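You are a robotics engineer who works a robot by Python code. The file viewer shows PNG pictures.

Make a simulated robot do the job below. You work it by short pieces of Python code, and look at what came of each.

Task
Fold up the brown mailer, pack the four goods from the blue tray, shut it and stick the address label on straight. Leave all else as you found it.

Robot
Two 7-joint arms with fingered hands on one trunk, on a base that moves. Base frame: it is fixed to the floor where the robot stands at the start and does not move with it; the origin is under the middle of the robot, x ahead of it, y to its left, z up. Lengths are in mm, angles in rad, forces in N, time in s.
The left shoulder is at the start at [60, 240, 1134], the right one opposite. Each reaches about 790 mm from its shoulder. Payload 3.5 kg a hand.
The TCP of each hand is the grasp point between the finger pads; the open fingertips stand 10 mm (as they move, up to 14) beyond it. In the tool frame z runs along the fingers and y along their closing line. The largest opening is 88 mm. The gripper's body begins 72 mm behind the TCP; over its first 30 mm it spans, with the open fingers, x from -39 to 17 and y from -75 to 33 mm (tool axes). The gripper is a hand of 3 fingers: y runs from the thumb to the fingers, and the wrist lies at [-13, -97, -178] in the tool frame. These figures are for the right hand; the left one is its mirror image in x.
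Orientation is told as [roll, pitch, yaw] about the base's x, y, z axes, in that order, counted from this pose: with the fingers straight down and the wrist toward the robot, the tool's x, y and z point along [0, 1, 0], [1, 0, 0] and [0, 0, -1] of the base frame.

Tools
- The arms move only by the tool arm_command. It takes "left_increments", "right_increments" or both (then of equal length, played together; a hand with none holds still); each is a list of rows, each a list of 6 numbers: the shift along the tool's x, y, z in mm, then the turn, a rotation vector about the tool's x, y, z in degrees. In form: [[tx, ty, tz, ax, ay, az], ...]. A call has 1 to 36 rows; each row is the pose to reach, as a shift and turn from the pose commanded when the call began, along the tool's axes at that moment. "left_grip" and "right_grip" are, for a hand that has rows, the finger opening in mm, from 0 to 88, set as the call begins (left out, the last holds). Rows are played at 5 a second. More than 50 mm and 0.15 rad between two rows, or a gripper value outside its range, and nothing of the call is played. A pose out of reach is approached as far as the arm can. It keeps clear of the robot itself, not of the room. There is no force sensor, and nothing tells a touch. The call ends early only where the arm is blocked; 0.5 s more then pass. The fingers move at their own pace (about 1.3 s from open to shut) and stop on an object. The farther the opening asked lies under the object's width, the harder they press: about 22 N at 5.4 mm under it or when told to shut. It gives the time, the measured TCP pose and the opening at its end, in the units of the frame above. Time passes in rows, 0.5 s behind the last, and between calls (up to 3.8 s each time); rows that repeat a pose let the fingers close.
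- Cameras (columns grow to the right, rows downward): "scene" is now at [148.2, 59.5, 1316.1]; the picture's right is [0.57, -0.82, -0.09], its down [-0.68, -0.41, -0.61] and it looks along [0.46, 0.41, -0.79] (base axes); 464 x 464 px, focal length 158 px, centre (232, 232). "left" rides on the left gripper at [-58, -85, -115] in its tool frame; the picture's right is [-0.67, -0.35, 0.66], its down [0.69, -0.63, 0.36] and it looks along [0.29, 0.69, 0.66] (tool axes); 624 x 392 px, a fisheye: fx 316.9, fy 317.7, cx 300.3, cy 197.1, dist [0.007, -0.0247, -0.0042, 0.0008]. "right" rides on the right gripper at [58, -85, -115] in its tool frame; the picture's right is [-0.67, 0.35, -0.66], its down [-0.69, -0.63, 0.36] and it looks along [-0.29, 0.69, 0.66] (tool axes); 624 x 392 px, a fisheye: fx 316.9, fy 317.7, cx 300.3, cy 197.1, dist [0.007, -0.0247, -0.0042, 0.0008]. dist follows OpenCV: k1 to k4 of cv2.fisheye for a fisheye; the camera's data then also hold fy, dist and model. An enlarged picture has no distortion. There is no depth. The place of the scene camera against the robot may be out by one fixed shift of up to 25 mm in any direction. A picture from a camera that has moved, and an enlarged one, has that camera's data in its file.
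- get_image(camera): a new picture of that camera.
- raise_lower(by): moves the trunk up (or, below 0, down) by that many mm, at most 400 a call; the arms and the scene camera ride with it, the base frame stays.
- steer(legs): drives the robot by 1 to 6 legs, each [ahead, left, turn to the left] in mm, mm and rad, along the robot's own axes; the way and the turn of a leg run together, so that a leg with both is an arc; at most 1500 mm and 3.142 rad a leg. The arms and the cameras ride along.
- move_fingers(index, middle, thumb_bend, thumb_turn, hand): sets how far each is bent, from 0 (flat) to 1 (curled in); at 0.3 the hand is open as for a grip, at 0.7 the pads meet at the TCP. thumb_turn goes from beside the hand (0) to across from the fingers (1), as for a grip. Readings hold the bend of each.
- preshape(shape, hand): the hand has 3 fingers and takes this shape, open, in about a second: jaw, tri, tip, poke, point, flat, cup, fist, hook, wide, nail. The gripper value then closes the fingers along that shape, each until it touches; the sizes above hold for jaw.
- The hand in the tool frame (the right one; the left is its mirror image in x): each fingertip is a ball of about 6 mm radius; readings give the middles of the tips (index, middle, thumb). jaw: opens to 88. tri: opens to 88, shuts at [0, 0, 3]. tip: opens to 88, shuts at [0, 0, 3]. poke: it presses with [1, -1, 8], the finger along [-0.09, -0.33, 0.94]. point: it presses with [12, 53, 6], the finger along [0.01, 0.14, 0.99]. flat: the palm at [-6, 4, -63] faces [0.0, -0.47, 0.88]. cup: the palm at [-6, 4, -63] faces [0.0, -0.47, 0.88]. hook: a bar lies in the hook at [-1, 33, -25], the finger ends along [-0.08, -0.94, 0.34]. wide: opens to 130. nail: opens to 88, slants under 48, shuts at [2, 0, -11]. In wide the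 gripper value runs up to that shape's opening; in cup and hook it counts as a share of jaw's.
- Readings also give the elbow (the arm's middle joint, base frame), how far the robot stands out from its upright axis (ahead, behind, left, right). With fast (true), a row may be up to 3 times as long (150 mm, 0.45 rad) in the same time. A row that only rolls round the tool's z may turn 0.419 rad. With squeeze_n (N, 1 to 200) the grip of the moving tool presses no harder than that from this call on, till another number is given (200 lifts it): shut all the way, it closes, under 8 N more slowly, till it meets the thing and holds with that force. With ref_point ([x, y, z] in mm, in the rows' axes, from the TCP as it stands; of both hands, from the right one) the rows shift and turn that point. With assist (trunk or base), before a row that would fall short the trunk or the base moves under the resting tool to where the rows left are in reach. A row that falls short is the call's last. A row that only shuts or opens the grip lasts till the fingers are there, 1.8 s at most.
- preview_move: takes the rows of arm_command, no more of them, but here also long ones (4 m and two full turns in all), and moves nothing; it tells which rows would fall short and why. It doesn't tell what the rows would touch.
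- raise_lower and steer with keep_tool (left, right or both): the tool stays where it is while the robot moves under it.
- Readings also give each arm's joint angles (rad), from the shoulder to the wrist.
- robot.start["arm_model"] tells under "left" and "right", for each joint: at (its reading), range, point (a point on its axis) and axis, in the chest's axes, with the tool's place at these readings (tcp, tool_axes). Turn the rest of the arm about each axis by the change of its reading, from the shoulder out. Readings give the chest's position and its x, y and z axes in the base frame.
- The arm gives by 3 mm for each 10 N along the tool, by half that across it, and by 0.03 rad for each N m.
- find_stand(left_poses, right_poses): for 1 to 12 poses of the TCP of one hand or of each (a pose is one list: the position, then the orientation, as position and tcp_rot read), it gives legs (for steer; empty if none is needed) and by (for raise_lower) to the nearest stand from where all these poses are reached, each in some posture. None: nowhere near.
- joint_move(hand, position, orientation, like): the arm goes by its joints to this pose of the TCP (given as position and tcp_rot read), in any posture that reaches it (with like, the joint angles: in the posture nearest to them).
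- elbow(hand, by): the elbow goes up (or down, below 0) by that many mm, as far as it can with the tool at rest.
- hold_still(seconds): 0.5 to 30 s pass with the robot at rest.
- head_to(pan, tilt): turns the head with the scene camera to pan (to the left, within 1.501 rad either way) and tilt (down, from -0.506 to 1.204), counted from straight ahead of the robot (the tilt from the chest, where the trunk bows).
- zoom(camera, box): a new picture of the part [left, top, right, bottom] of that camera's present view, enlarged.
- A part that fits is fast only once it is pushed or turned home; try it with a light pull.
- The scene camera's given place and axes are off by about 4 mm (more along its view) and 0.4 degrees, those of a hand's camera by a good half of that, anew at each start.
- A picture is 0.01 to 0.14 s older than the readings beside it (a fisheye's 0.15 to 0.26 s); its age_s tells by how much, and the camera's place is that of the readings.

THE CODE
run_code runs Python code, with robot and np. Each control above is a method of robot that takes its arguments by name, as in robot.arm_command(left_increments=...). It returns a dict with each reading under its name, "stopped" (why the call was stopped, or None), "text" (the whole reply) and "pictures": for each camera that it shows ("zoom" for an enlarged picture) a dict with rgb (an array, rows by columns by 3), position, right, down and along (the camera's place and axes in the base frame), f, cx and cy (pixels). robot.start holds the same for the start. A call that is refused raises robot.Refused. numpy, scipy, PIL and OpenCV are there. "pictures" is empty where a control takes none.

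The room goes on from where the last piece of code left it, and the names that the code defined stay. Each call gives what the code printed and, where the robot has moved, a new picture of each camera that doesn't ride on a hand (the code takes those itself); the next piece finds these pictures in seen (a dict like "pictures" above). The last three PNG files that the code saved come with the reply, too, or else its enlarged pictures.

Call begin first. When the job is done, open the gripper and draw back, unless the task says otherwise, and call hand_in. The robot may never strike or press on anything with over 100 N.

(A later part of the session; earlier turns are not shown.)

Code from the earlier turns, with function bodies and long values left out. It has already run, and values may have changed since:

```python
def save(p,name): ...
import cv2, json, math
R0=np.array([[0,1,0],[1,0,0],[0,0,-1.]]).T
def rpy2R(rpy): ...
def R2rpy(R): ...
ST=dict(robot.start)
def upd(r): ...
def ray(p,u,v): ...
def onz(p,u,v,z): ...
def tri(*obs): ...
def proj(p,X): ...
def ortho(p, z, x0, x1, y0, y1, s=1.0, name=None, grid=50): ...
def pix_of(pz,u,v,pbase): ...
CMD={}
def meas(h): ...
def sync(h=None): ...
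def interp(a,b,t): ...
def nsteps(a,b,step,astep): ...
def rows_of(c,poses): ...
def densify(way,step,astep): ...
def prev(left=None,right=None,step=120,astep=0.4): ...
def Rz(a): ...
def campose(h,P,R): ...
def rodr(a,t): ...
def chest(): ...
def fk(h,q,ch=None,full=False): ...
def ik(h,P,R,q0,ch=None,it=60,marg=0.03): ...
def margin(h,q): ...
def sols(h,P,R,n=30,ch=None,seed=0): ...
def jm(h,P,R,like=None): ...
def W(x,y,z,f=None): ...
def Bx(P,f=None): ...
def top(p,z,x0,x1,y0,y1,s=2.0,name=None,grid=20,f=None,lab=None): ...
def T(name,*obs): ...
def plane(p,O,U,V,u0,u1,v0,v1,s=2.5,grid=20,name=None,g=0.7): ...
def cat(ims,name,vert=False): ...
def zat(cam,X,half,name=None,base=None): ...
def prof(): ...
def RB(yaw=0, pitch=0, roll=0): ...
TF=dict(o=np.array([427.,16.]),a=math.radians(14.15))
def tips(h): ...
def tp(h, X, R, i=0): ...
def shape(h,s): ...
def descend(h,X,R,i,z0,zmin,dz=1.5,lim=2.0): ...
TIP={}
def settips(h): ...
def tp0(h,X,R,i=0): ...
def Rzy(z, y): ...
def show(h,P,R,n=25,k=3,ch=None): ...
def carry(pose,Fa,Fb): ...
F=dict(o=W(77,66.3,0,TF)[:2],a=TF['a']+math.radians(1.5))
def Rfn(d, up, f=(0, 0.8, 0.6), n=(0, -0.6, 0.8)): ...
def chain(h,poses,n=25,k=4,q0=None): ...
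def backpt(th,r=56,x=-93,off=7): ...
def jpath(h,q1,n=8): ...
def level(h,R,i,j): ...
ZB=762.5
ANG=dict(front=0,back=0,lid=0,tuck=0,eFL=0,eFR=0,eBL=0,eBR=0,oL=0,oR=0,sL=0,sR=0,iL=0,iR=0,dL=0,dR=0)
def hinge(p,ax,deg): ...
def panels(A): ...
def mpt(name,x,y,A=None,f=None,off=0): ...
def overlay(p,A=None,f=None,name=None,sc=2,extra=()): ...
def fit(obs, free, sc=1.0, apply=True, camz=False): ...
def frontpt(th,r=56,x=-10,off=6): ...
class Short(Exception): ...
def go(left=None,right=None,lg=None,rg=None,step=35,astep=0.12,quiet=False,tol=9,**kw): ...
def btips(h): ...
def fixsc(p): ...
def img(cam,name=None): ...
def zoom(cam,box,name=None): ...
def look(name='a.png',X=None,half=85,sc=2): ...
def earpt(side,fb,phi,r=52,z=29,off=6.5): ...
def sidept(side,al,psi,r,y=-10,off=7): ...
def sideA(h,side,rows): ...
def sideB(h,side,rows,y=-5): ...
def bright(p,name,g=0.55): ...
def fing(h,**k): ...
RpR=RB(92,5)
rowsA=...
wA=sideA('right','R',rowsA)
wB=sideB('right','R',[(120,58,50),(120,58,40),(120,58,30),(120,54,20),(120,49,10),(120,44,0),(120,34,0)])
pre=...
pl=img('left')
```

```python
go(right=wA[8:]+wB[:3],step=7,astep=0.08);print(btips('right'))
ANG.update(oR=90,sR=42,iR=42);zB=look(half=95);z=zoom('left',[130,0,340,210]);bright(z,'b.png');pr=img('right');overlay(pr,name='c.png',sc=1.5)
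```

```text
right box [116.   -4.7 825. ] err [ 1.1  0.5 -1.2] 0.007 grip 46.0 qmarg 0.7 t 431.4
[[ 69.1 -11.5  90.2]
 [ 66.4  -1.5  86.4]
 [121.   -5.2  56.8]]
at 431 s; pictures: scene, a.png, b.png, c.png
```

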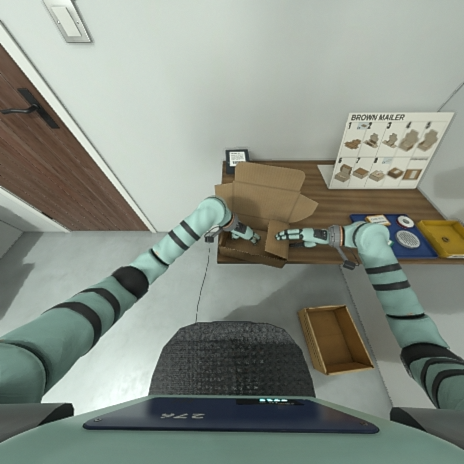

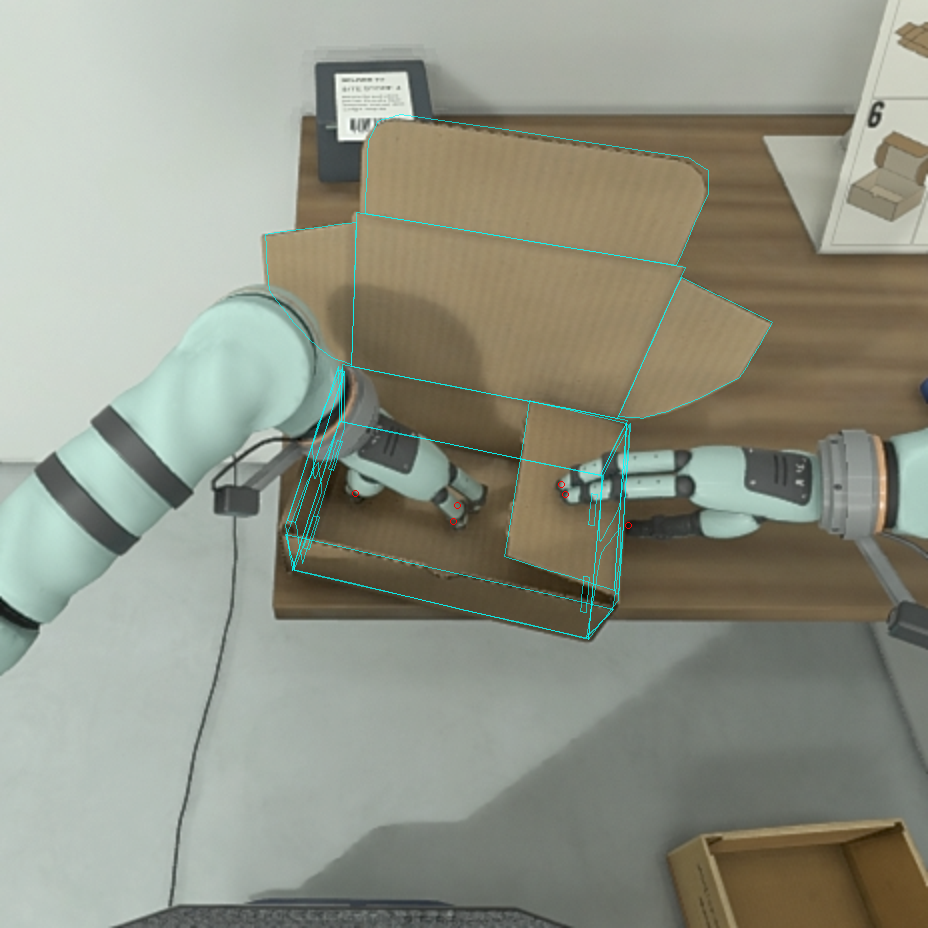

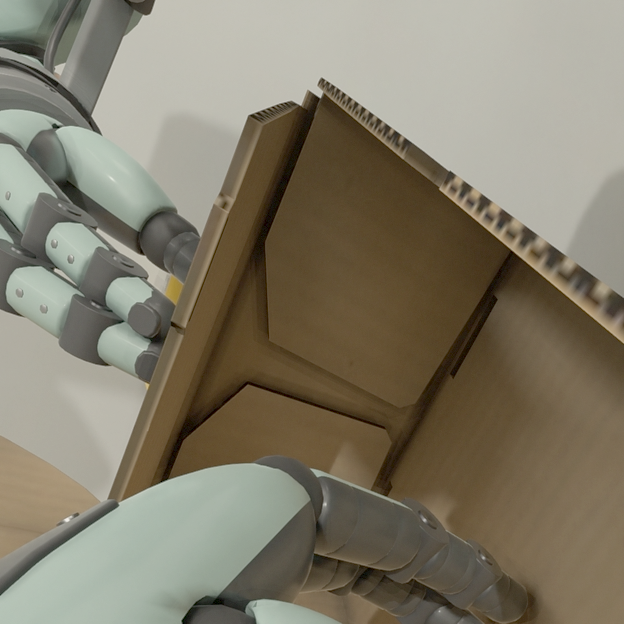

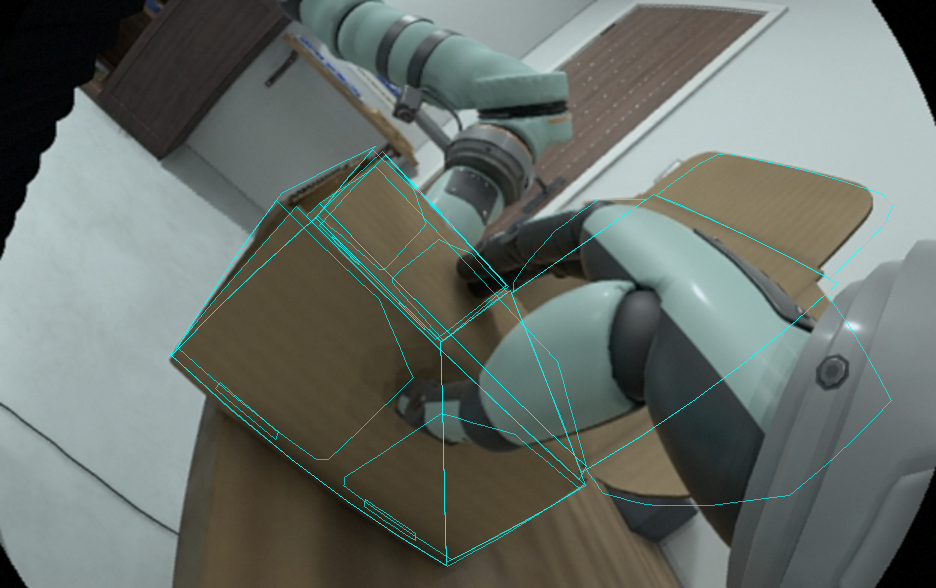

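```python
go(right=wB[3:],step=5,astep=0.06);print(btips('right'))
fing('right',index=0.38,middle=0.4)
go(right=sideB('right','R',[(120,26,0)]),step=4)
fing('right',index=0.5,middle=0.52)
z=zoom('left',[130,0,350,220]);bright(z,'b.png')
R=CMD['right'][1];Pn=W(108,-3,ZB+22)
go(right=[(Pn,R)]*2,rg=22,step=5);print(btips('right'))
go(right=[(Pn,R)]*8,rg=0,squeeze_n=200);print(btips('right'),ST['right_bend'])
z=zoom('left',[130,0,350,220]);bright(z,'c.png');ANG.update(sR=90,iR=90);zB=look(half=95)
```

```text
right box [110.5  -5.9 798.8] err [-2.2 -0.7 -0.1] 0.006 grip 46.2 qmarg 0.59 t 434.0
[[ 56.  -12.6  36.8]
 [ 56.7  -2.6  31.2]
 [116.6  -5.5  33.7]]
{'index': 0.38, 'middle': 0.4} [0.41, 0.41, 0.71, 1.0] [[73.8, -9.2, 32.1], [73.4, 5.1, 30.1], [116.9, -4.7, 33.0]]
right box [112.8  -4.6 791.2] err [0.1 0.6 0.3] 0.005 grip 33.2 qmarg 0.61 t 435.9
{'index': 0.5, 'middle': 0.52} [0.51, 0.5, 0.69, 1.0] [[84.9, -9.8, 25.6], [83.2, 3.2, 24.8], [117.5, -4.4, 25.6]]
right box [108.   -3.9 788.5] err [-0.  -0.9  4. ] 0.006 grip 25.9 qmarg 0.63 t 438.3
[[ 82.8  -8.5  24. ]
 [ 83.7   4.8  23.6]
 [116.2  -3.7  24.4]]
right box [108.   -3.9 788.5] err [-0.  -0.9  4. ] 0.007 grip 25.0 qmarg 0.63 t 440.4
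[[ 84.4  -8.9  23.4]
 [ 83.7   4.8  23.7]
 [114.6  -3.4  24.5]] [0.54, 0.53, 0.66, 1.0]
at 440 s; pictures: scene, b.png, c.png, a.png
```

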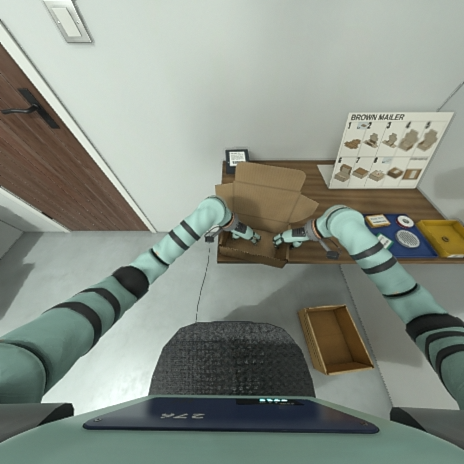

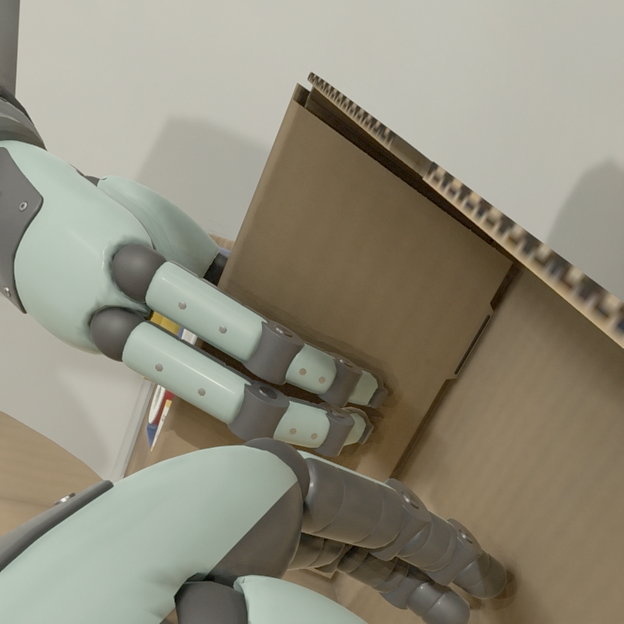

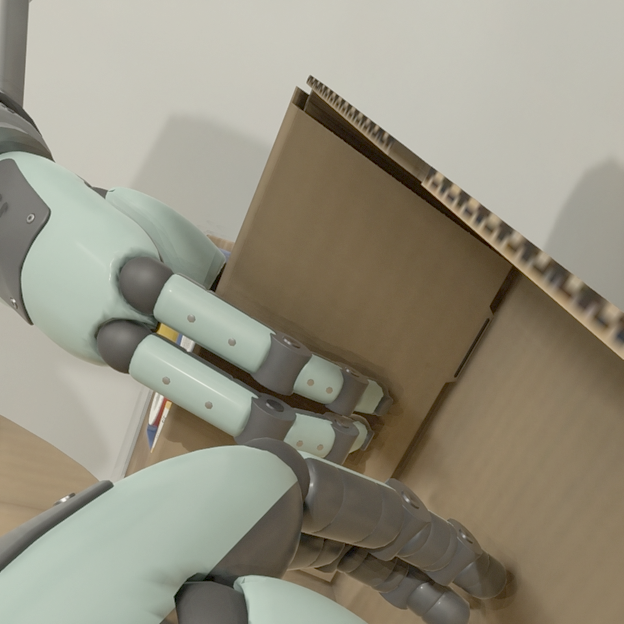

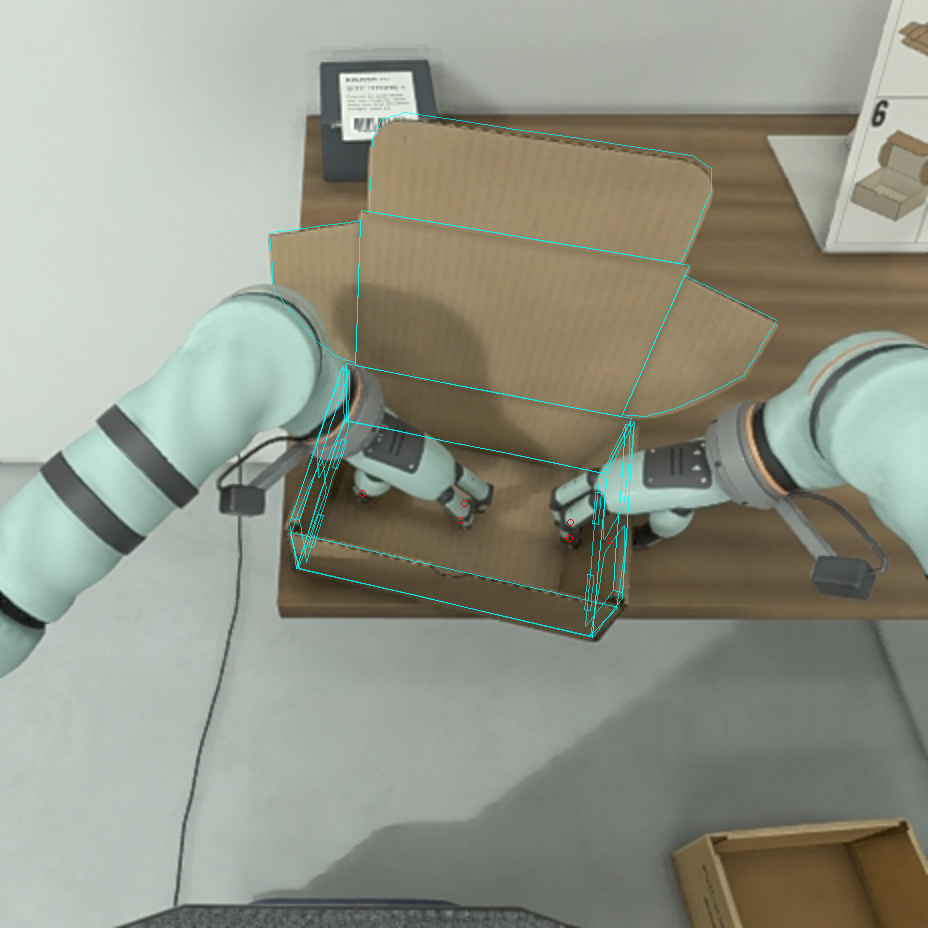

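```python
for x,z in((109,27),(110,29),(111,31)):
    go(right=[(W(x,-3,ZB+z),R)]*3,step=3);print(btips('right').tolist(),ST['right_bend'])
    if btips('right')[0,0]>95:break
z=zoom('left',[130,0,350,220]);bright(z,'c.png');zB=look(half=95)
```

```text
right box [109.8  -2.5 790.7] err [0.8 0.5 1.2] 0.005 grip 24.3 qmarg 0.62 t 441.7
[[86.2, -7.5, 25.6], [85.5, 6.2, 25.8], [115.9, -2.4, 27.3]] [0.53, 0.52, 0.65, 1.0]
right box [110.5  -2.2 790.2] err [ 0.5  0.8 -1.3] 0.006 grip 23.0 qmarg 0.62 t 442.4
[[86.9, -7.1, 25.0], [84.5, 6.4, 24.5], [117.1, -1.5, 27.0]] [0.53, 0.52, 0.65, 1.0]
right box [111.3  -3.2 792.8] err [ 0.3 -0.2 -0.7] 0.006 grip 22.4 qmarg 0.61 t 443.4
[[87.8, -8.1, 27.6], [86.1, 6.0, 27.1], [115.8, -3.3, 29.7]] [0.54, 0.52, 0.74, 1.0]
at 443 s; pictures: scene, c.png, a.png
```

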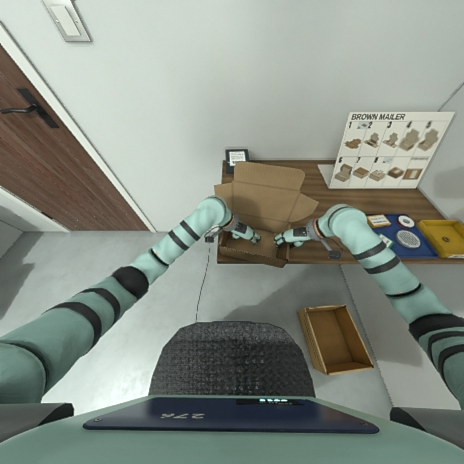

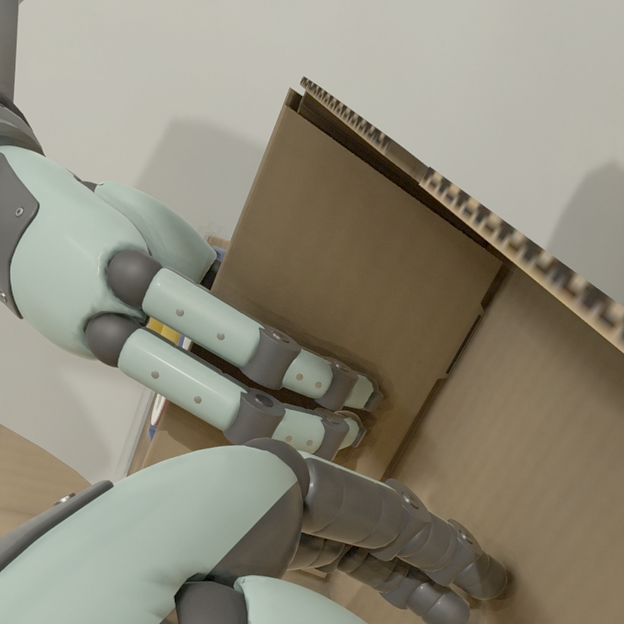

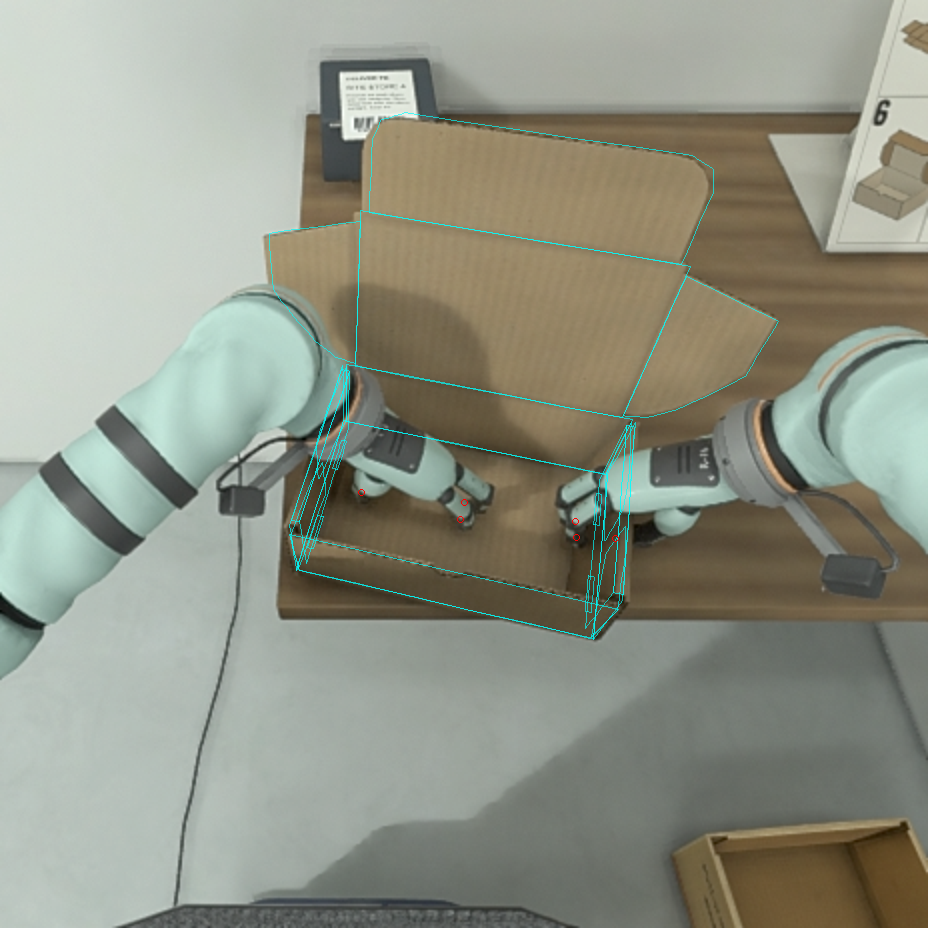

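```python
go(right=[(W(106,-3,ZB+31),R)]*3,rg=34);print(btips('right').tolist())
go(right=[(W(106,-3,ZB+18),R)],step=4);print(btips('right').tolist())
go(right=[(W(107,-3,ZB+18),R)]*2+[(W(108,-3,ZB+18.5),R)]*2+[(W(109,-3,ZB+19),R)]*5,rg=0,squeeze_n=200);print(btips('right').tolist(),ST['right_bend'])
z=zoom('left',[130,0,350,220]);bright(z,'c.png');zB=look(half=95)
```

```text
right box [106.   -3.  792.9] err [-0.  -0.  -0.6] 0.004 grip 34.1 qmarg 0.61 t 444.5
[[75.9, -7.5, 27.6], [74.4, 6.0, 26.9], [117.2, -1.8, 29.3]]
right box [105.3  -2.6 780.3] err [-0.7  0.4 -0.2] 0.004 grip 36.7 qmarg 0.64 t 445.8
[[81.1, -7.9, 14.7], [79.8, 6.5, 12.8], [131.7, -2.9, 15.3]]
right box [108.2  -2.7 782.1] err [-0.8  0.3  0.6] 0.004 grip 25.9 qmarg 0.64 t 448.1
[[79.9, -8.1, 16.6], [79.4, 6.1, 16.4], [115.9, -3.1, 17.6]] [0.5, 0.49, 0.69, 1.0]
at 449 s; pictures: scene, c.png, a.png
```

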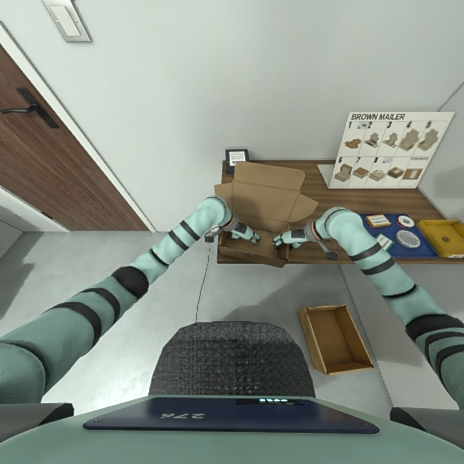

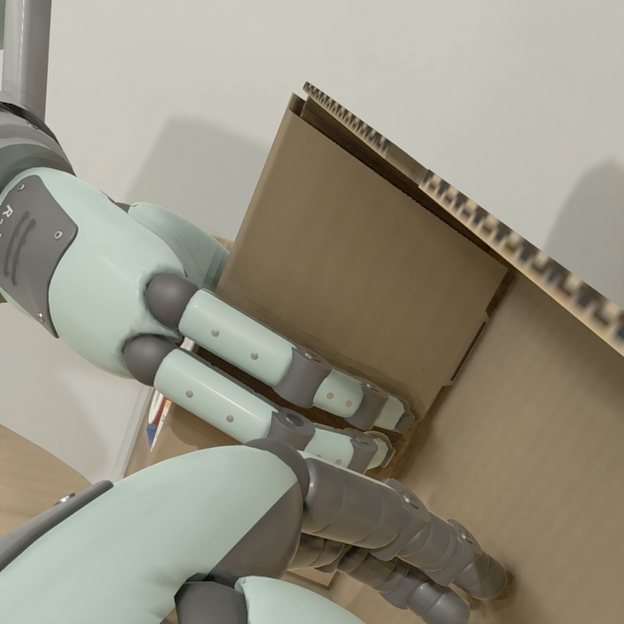

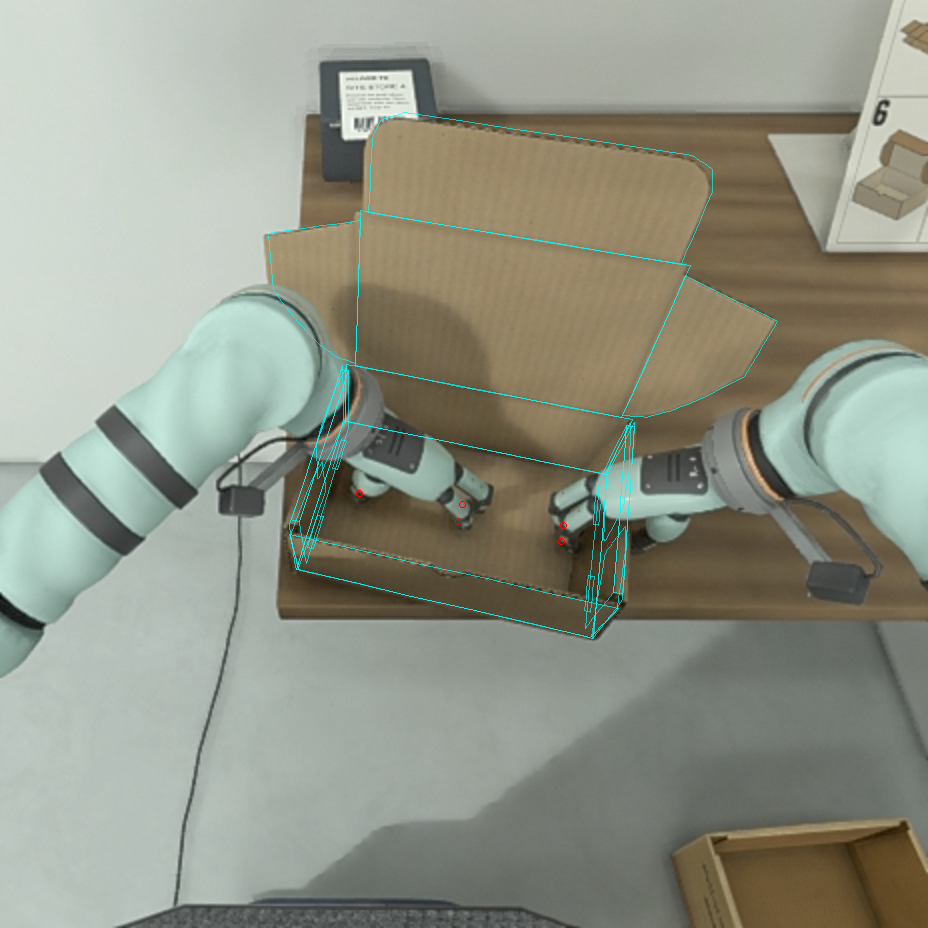

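```python
go(right=[(W(99,-3,ZB+19),R)]*4,rg=36,step=3);print(btips('right').tolist(),ST['right_bend'])
go(right=[(W(99,-3,ZB+19),R)]*6,rg=0);print(btips('right').tolist(),ST['right_bend'],ST['right_fingertips'])
for i in range(5):
    b=btips('right');sep=b[2,0]-b[:2,0].mean()
    if sep<21.5:break
    x=116.5-sep/2+2.5
    go(right=[(W(x,-3,ZB+20),R)]*4,step=3);print(round(x,1),btips('right').tolist(),ST['right_bend'])
z=zoom('left',[130,0,350,220]);bright(z,'c.png');zB=look(half=95)
```

```text
right box [ 99.5  -3.1 779.1] err [ 0.5 -0.1 -2.4] 0.004 grip 36.6 qmarg 0.64 t 451.4
[[76.2, -8.0, 14.0], [76.3, 5.8, 13.4], [124.6, -3.5, 13.4]] [0.54, 0.54, 0.53, 1.0]
right box [100.4  -1.6 779.9] err [ 1.4  1.4 -1.6] 0.009 grip 8.4 qmarg 0.64 t 454.1
[[95.2, -11.1, 14.9], [94.2, 7.4, 16.6], [111.1, -3.9, 15.6]] [0.7, 0.7, 0.65, 1.0] [[9.5, 5.1, 2.5], [-9.0, 6.3, 0.8], [2.2, -10.7, 1.8]]
at 454 s; pictures: scene, c.png, a.png
```

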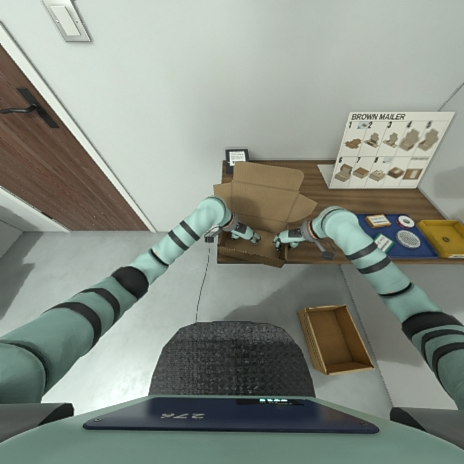

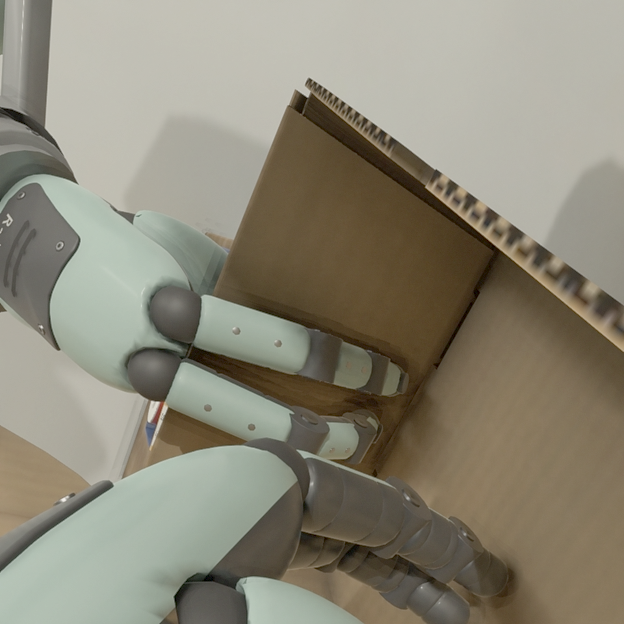

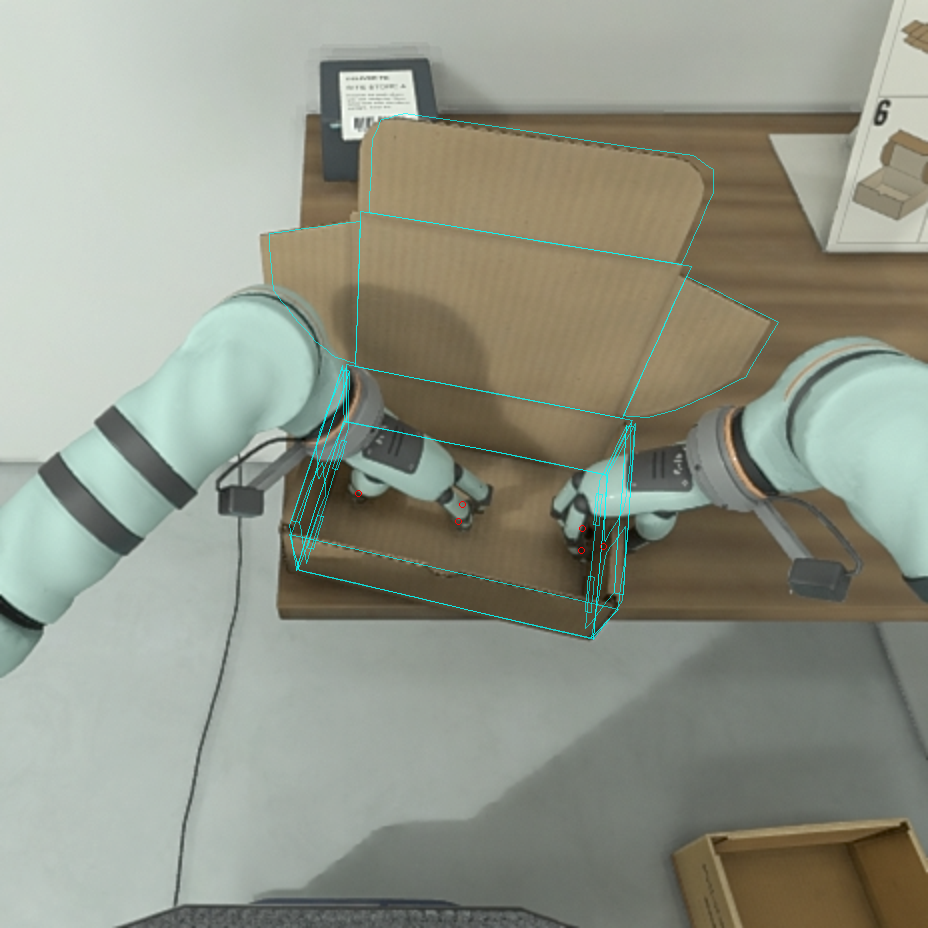

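```python
go(right=[(W(102,-3,ZB+19),R)]*4,rg=45,step=3)
go(right=[(W(103,-6,ZB+110),R),(W(190,-30,ZB+130),R)],left=[(CMD['left'][0]+[0,0,110],None),(W(-150,-30,ZB+140),RB(-80,0))],step=20)
F['o']=W(-4.5,0,0)[:2]
upd(robot.hold_still(seconds=1.0))
zB=look(half=80);pl=img('left');pr=img('right');cat([overlay(pl,sc=1.3),overlay(pr,sc=1.3)],'b.png',True)
```

```text
right box [102.5  -1.5 781. ] err [ 0.5  1.5 -0.5] 0.007 grip 40.3 qmarg 0.64 t 455.4
left box [-148.6  -29.3  903.1] err [1.4 0.7 0.6] 0.003 grip 69.1 qmarg 0.75 t 458.9
right box [188.9 -30.9 890.7] err [-1.1 -0.9 -1.8] 0.007 grip 44.2 qmarg 0.37 t 458.9
at 460 s; pictures: scene, a.png, b.png
```

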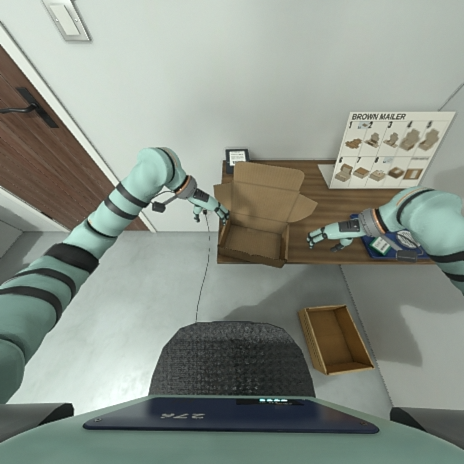

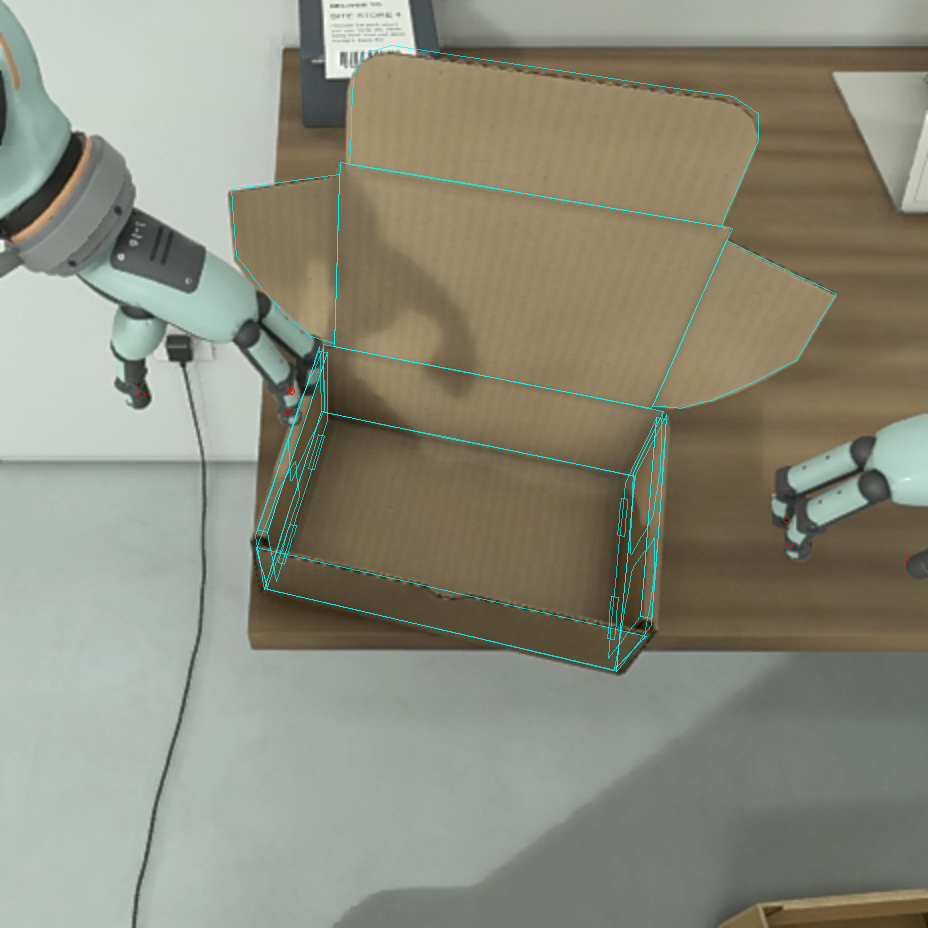

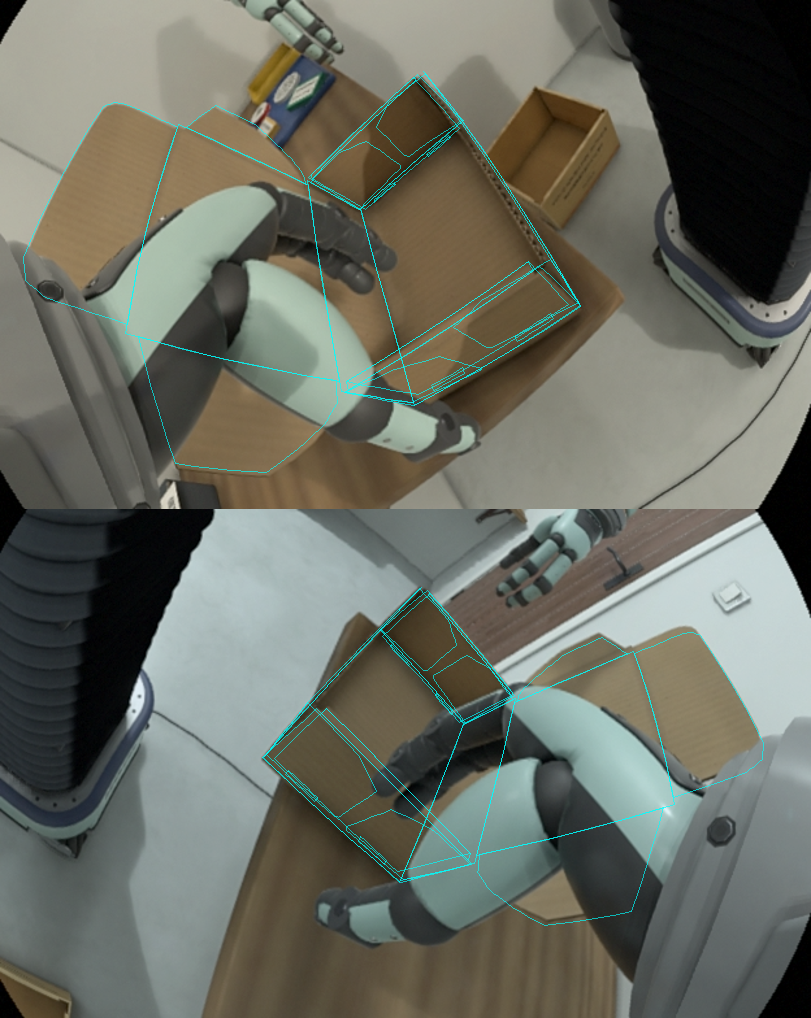

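```python
z=zat('left',W(107,0,775),55);bright(z,'a.png',0.5)
z=zat('right',W(-107,0,775),55);bright(z,'b.png',0.5)
```

```text
at 460 s; pictures: a.png, b.png
```

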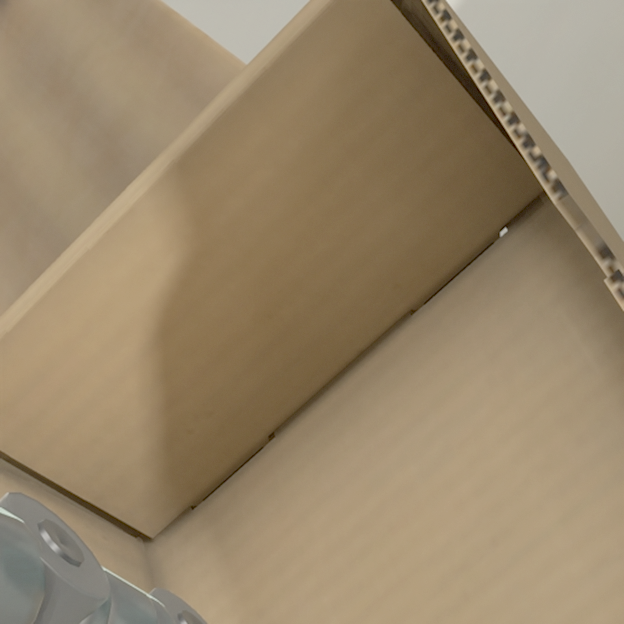

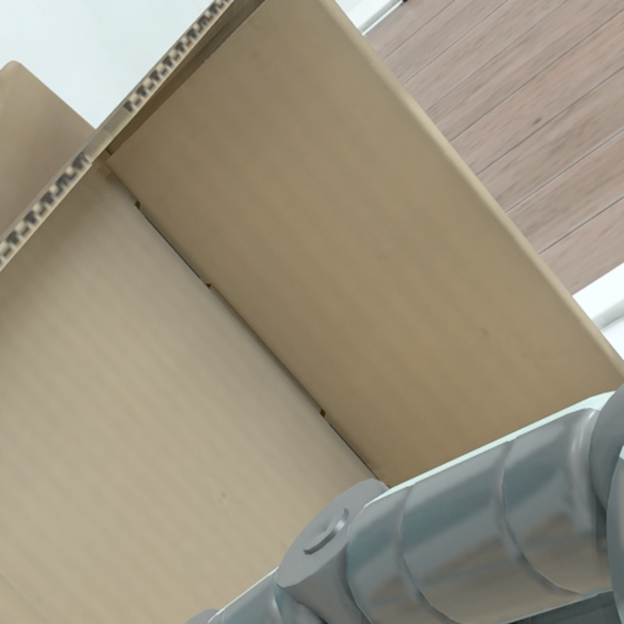

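```python
RL=RB(-90,0);RR=RB(90,0)
go(left=[(W(-110,-8,ZB+115),RL),(W(-110,-8,ZB+45),RL)],right=[(W(109,-8,ZB+115),RR),(W(109,-8,ZB+45),RR)],lg=40,rg=40,step=20)
go(left=[CMD['left']]*6,right=[CMD['right']]*6,lg=0,rg=0,squeeze_n=12)
gl,gr=CMD['left'],CMD['right'];Fa=dict(F)
def lift(p,dz): return (p[0]+[0,0,dz],p[1])
Fb=dict(o=W(215,108,0,TF)[:2],a=TF['a'])
Fs=[dict(o=Fa['o']+(Fb['o']-Fa['o'])*t,a=Fa['a']+(Fb['a']-Fa['a'])*t) for t in np.linspace(0,1,6)]
go(left=[lift(carry(gl,Fa,f),6) for f in Fs],right=[lift(carry(gr,Fa,f),6) for f in Fs],step=8)
F.update(Fb)
zB=look(half=80)
```

```text
left box [-109.5   -9.7  806. ] err [ 0.5 -1.7 -1.5] 0.006 grip 39.1 qmarg 0.78 t 462.3
right box [109.7  -9.7 807.2] err [ 0.7 -1.7 -0.3] 0.007 grip 38.8 qmarg 0.56 t 462.3
left box [-109.6   -9.5  806.1] err [ 0.4 -1.5 -1.4] 0.006 grip 5.7 qmarg 0.78 t 465.5
right box [109.7  -9.6 807.3] err [ 0.7 -1.6 -0.2] 0.005 grip 5.1 qmarg 0.56 t 465.5
left box [-38.1  17.6 812.6] err [ 1.8 -1.1 -0.9] 0.003 grip 4.7 qmarg 0.64 t 469.2
right box [172.7  71.7 812.7] err [ 0.3 -0.8 -0.8] 0.007 grip 4.7 qmarg 0.78 t 469.2
at 469 s; pictures: scene, a.png
```

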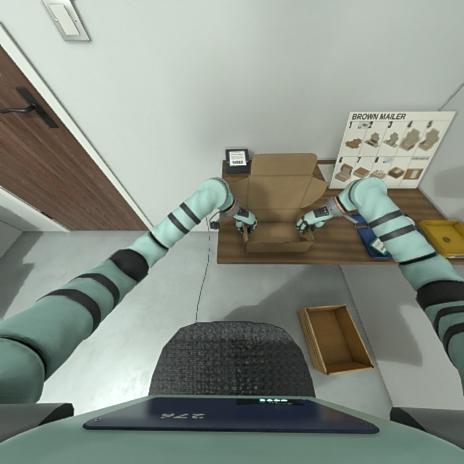

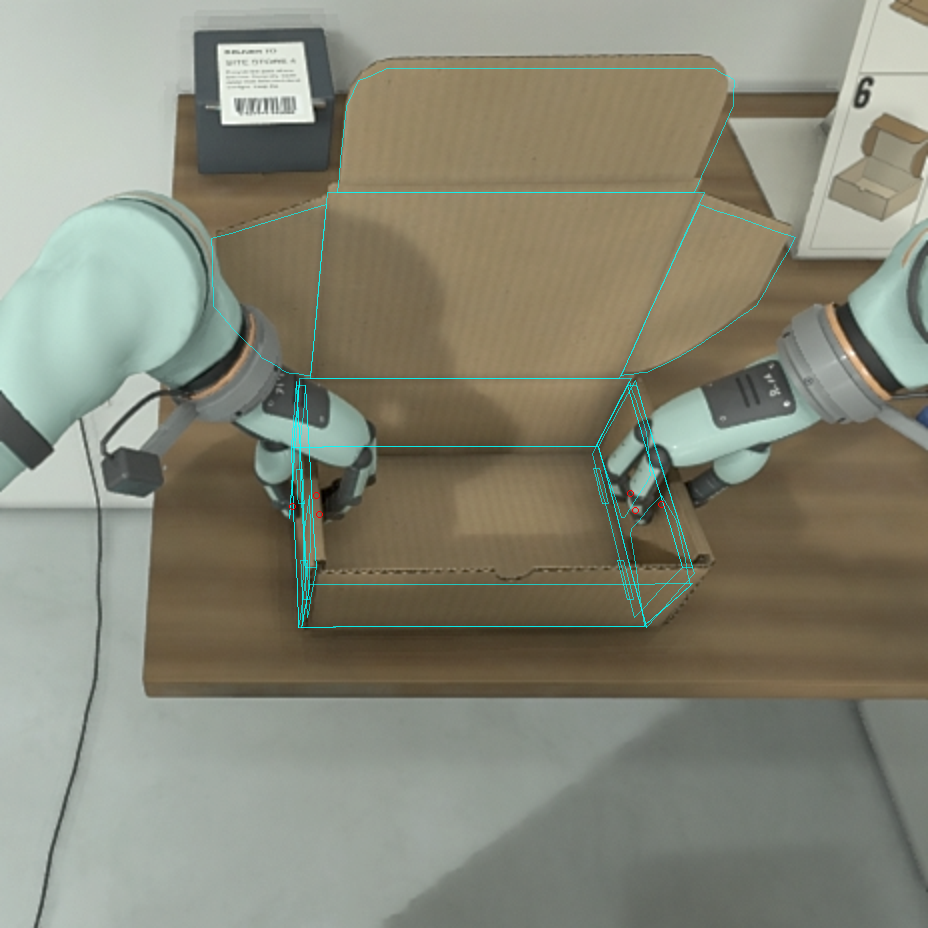

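```python
p0=meas('left')[0]
r=upd(robot.steer(legs=[[0,-100,0]]));sync();print(r['stopped'],ST['robot x, y, heading'])
F['o']=F['o']+(meas('left')[0]-p0)[:2]
go(left=lift(CMD['left'],-5.5),right=lift(CMD['right'],-5.5),step=3)
go(left=[CMD['left']]*4,right=[CMD['right']]*4,lg=40,rg=40,squeeze_n=200)
go(left=[lift(CMD['left'],70),(W(-210,-40,ZB+150),RB(-60,0))],right=[lift(CMD['right'],70),(W(220,-20,ZB+170),RB(45,0))],step=20)
zB=look(half=80)
```

```text
None [677.0, -320.0, 1.81]
left box [-109.6   -7.8  807.2] err [-1.1  1.7 -0.2] 0.001 grip 4.6 qmarg 0.64 t 471.8
right box [107.8  -8.5 806.4] err [-1.6  0.8 -2.2] 0.002 grip 4.8 qmarg 0.79 t 471.8
left box [-109.8   -7.9  807.4] err [-1.3  1.7  0. ] 0.001 grip 38.1 qmarg 0.64 t 473.9
right box [107.8  -8.5 806.3] err [-1.6  0.8 -2.3] 0.001 grip 39.4 qmarg 0.79 t 473.9
left box [-209.1  -39.3  914.2] err [0.9 0.7 1.7] 0.006 grip 38.1 qmarg 0.47 t 476.6
right box [218.7 -19.9 930.5] err [-1.3  0.1 -2. ] 0.005 grip 39.4 qmarg 0.72 t 476.6
at 477 s; pictures: scene, a.png
```

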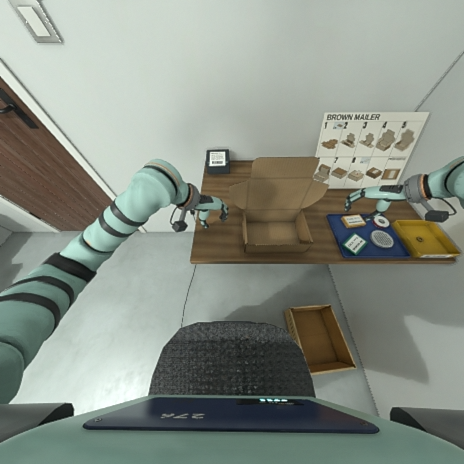

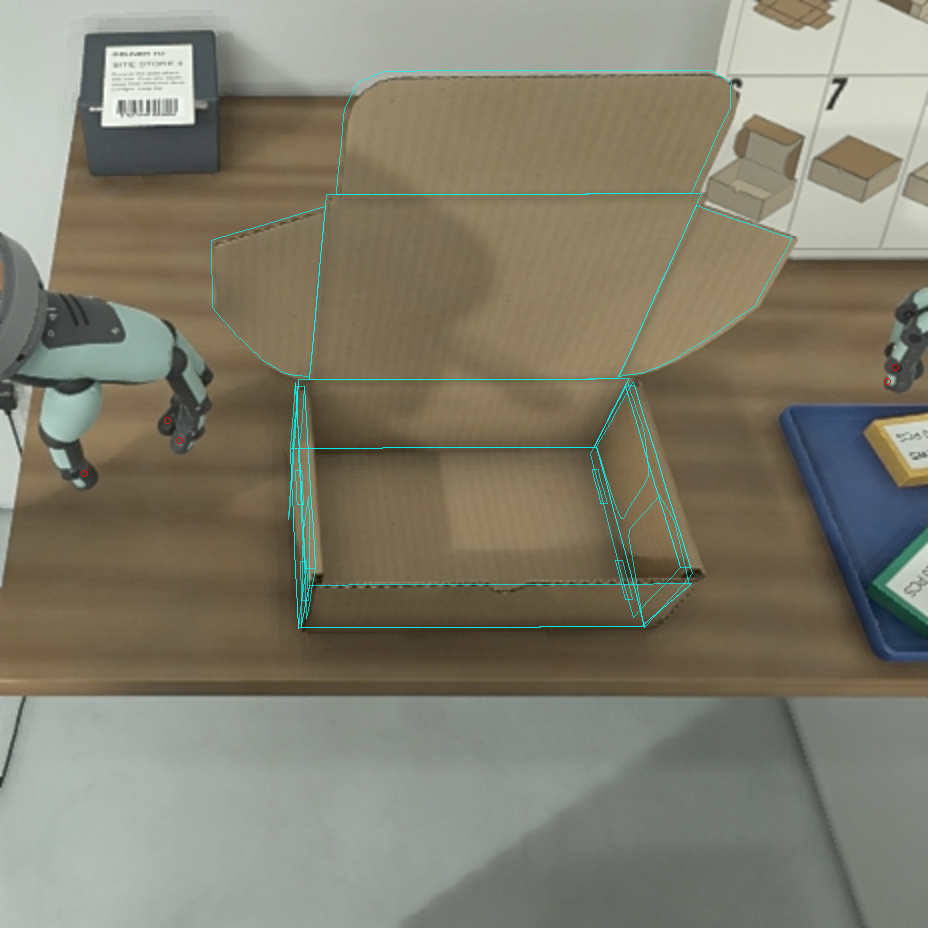

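```python
s=img('scene');top(s,0,-300,1100,-800,100,0.65,'a.png',100,TF);print(Bx(np.r_[ST['robot x, y, heading'][:2],0],TF))
Rd=Rz(TF['a']+math.pi/2)@R0
go(right=(W(640,60,950,TF),Rz(math.radians(-25))@Rd),rg=88)
pr=img('right','b.png');print(ST['right_joint angles'])
```

```text
[ 160.057 -386.969    0.   ]
right box [324.7 -46.3 948.8] err [-1.6  1.2 -1.2] 0.002 grip 87.5 qmarg 0.5 t 479.1
[0.026, 1.435, 0.213, 2.011, 1.431, -1.52, 1.335]
at 479 s; pictures: scene, a.png, b.png
```

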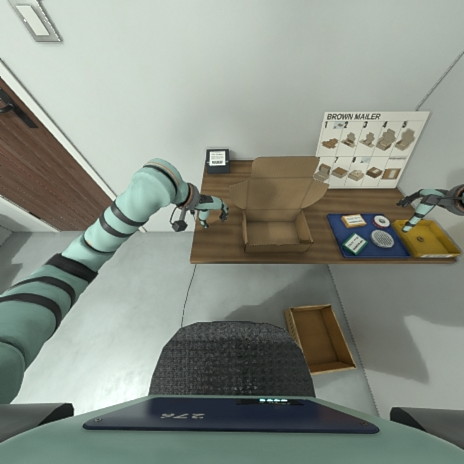

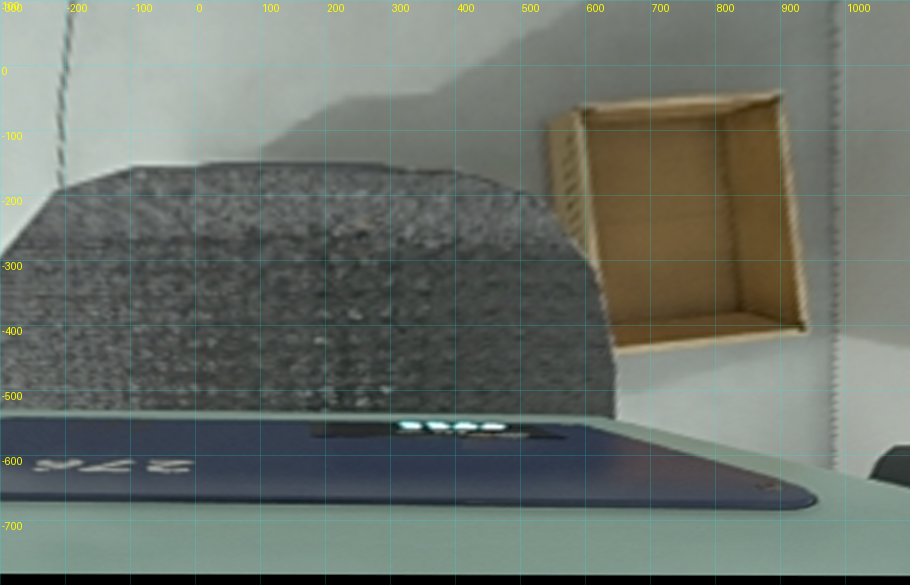

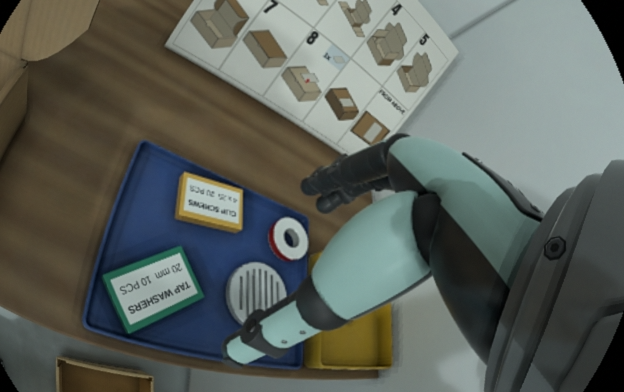

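```python
go(left=(CMD['left'][0]+W(-90,-40,30,TF)-W(0,0,0,TF),None))
r=upd(robot.steer(legs=[[15,-70,0]]));sync();print(r['stopped'],ST['robot x, y, heading'])
go(right=(W(745,120,940,TF),Rz(math.radians(-30))@Rd))
g1=img('right');G1=zat('right',W(680,125,780,TF),125,'a.png')
go(right=(W(680,40,900,TF),Rz(math.radians(-55))@Rd))
g2=img('right');G2=zat('right',W(680,125,780,TF),125,'b.png')
```

```text
left box [-298.4  -79.9  943.2] err [1.6 0.1 0.7] 0.007 grip 38.1 qmarg 0.25 t 480.2
None [738.6, -290.4, 1.812]
right box [430.3  11.8 940.9] err [-1.  -0.8  0.9] 0.008 grip 87.5 qmarg 0.73 t 482.6
right box [365.2 -66.3 898.7] err [-1.   1.2 -1.3] 0.002 grip 87.5 qmarg 0.32 t 484.0
at 484 s; pictures: scene, a.png, b.png
```

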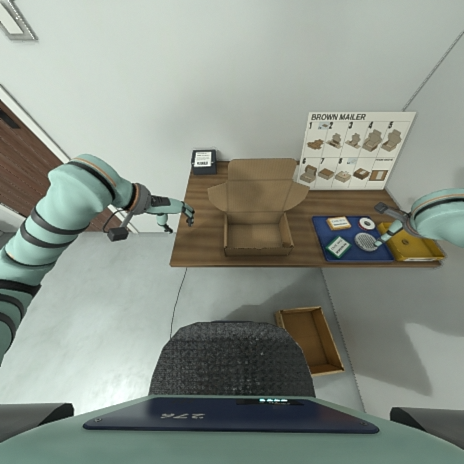

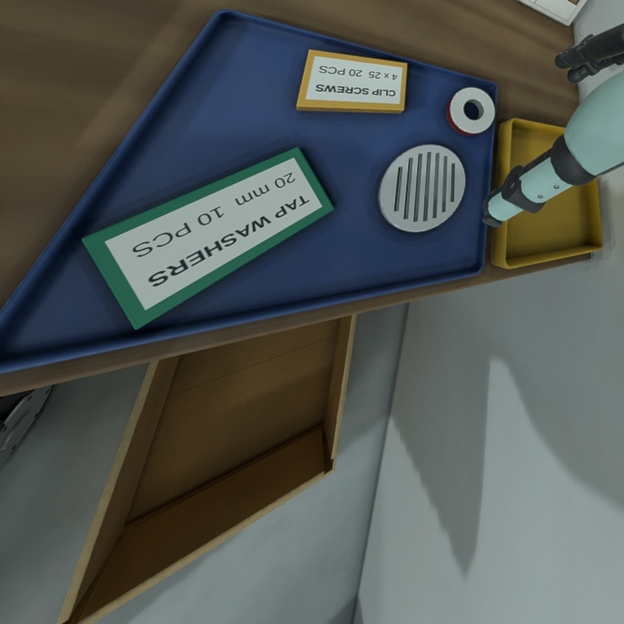

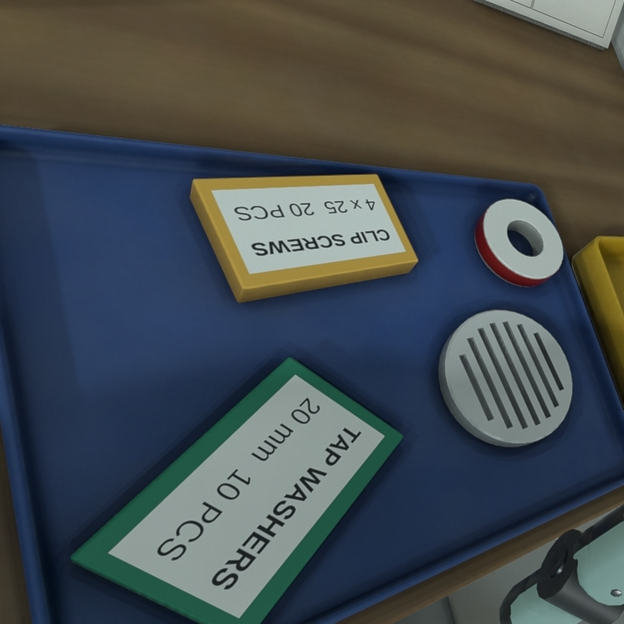

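```python
def TT(name,*obs):
    x,e=tri(*obs);print(name,Bx(x,TF).round(1),e);return x
Y=[TT('y1',(G1,309,50),(G2,197,179)),TT('y2',(G1,408,63),(G2,378,174)),TT('y3',(G1,404,109),(G2,418,261)),TT('y4',(G1,299,106),(G2,242,289))]
Gq=[TT('g1',(G1,300,147),(G2,291,358)),TT('g2',(G1,334,208),(G2,403,436)),TT('g4',(G1,82,239),(G2,72,558))]
TT('tape',(G1,474,109),(G2,525,238));TT('grate',(G1,423,187),(G2,510,377));TT('tray corner',(G1,495,82),(G2,538,184))
top(G1,785,540,800,0,260,3.3,'a.png',20,TF);top(G2,785,540,800,0,260,3.3,'b.png',20,TF)
```

```text
y1 [617.5 197.  777.2] [0.2, 0.2]
y2 [693.8 212.2 771.1] [0.0, 0.0]
y3 [701.1 162.  770.1] [0.4, 0.4]
y4 [625.4 151.2 767.8] [0.6, 0.6]
g1 [636.2 119.3 766.9] [0.1, 0.1]
g2 [670.1  75.3 769. ] [0.3, 0.3]
g4 [567.   64.5 769. ] [0.1, 0.1]
tape [775.2 177.6 767.6] [0.1, 0.1]
grate [733.3  91.4 767.9] [0.2, 0.2]
tray corner [799.3 218.5 769.6] [0.9, 0.9]
at 484 s; pictures: a.png, b.png
```

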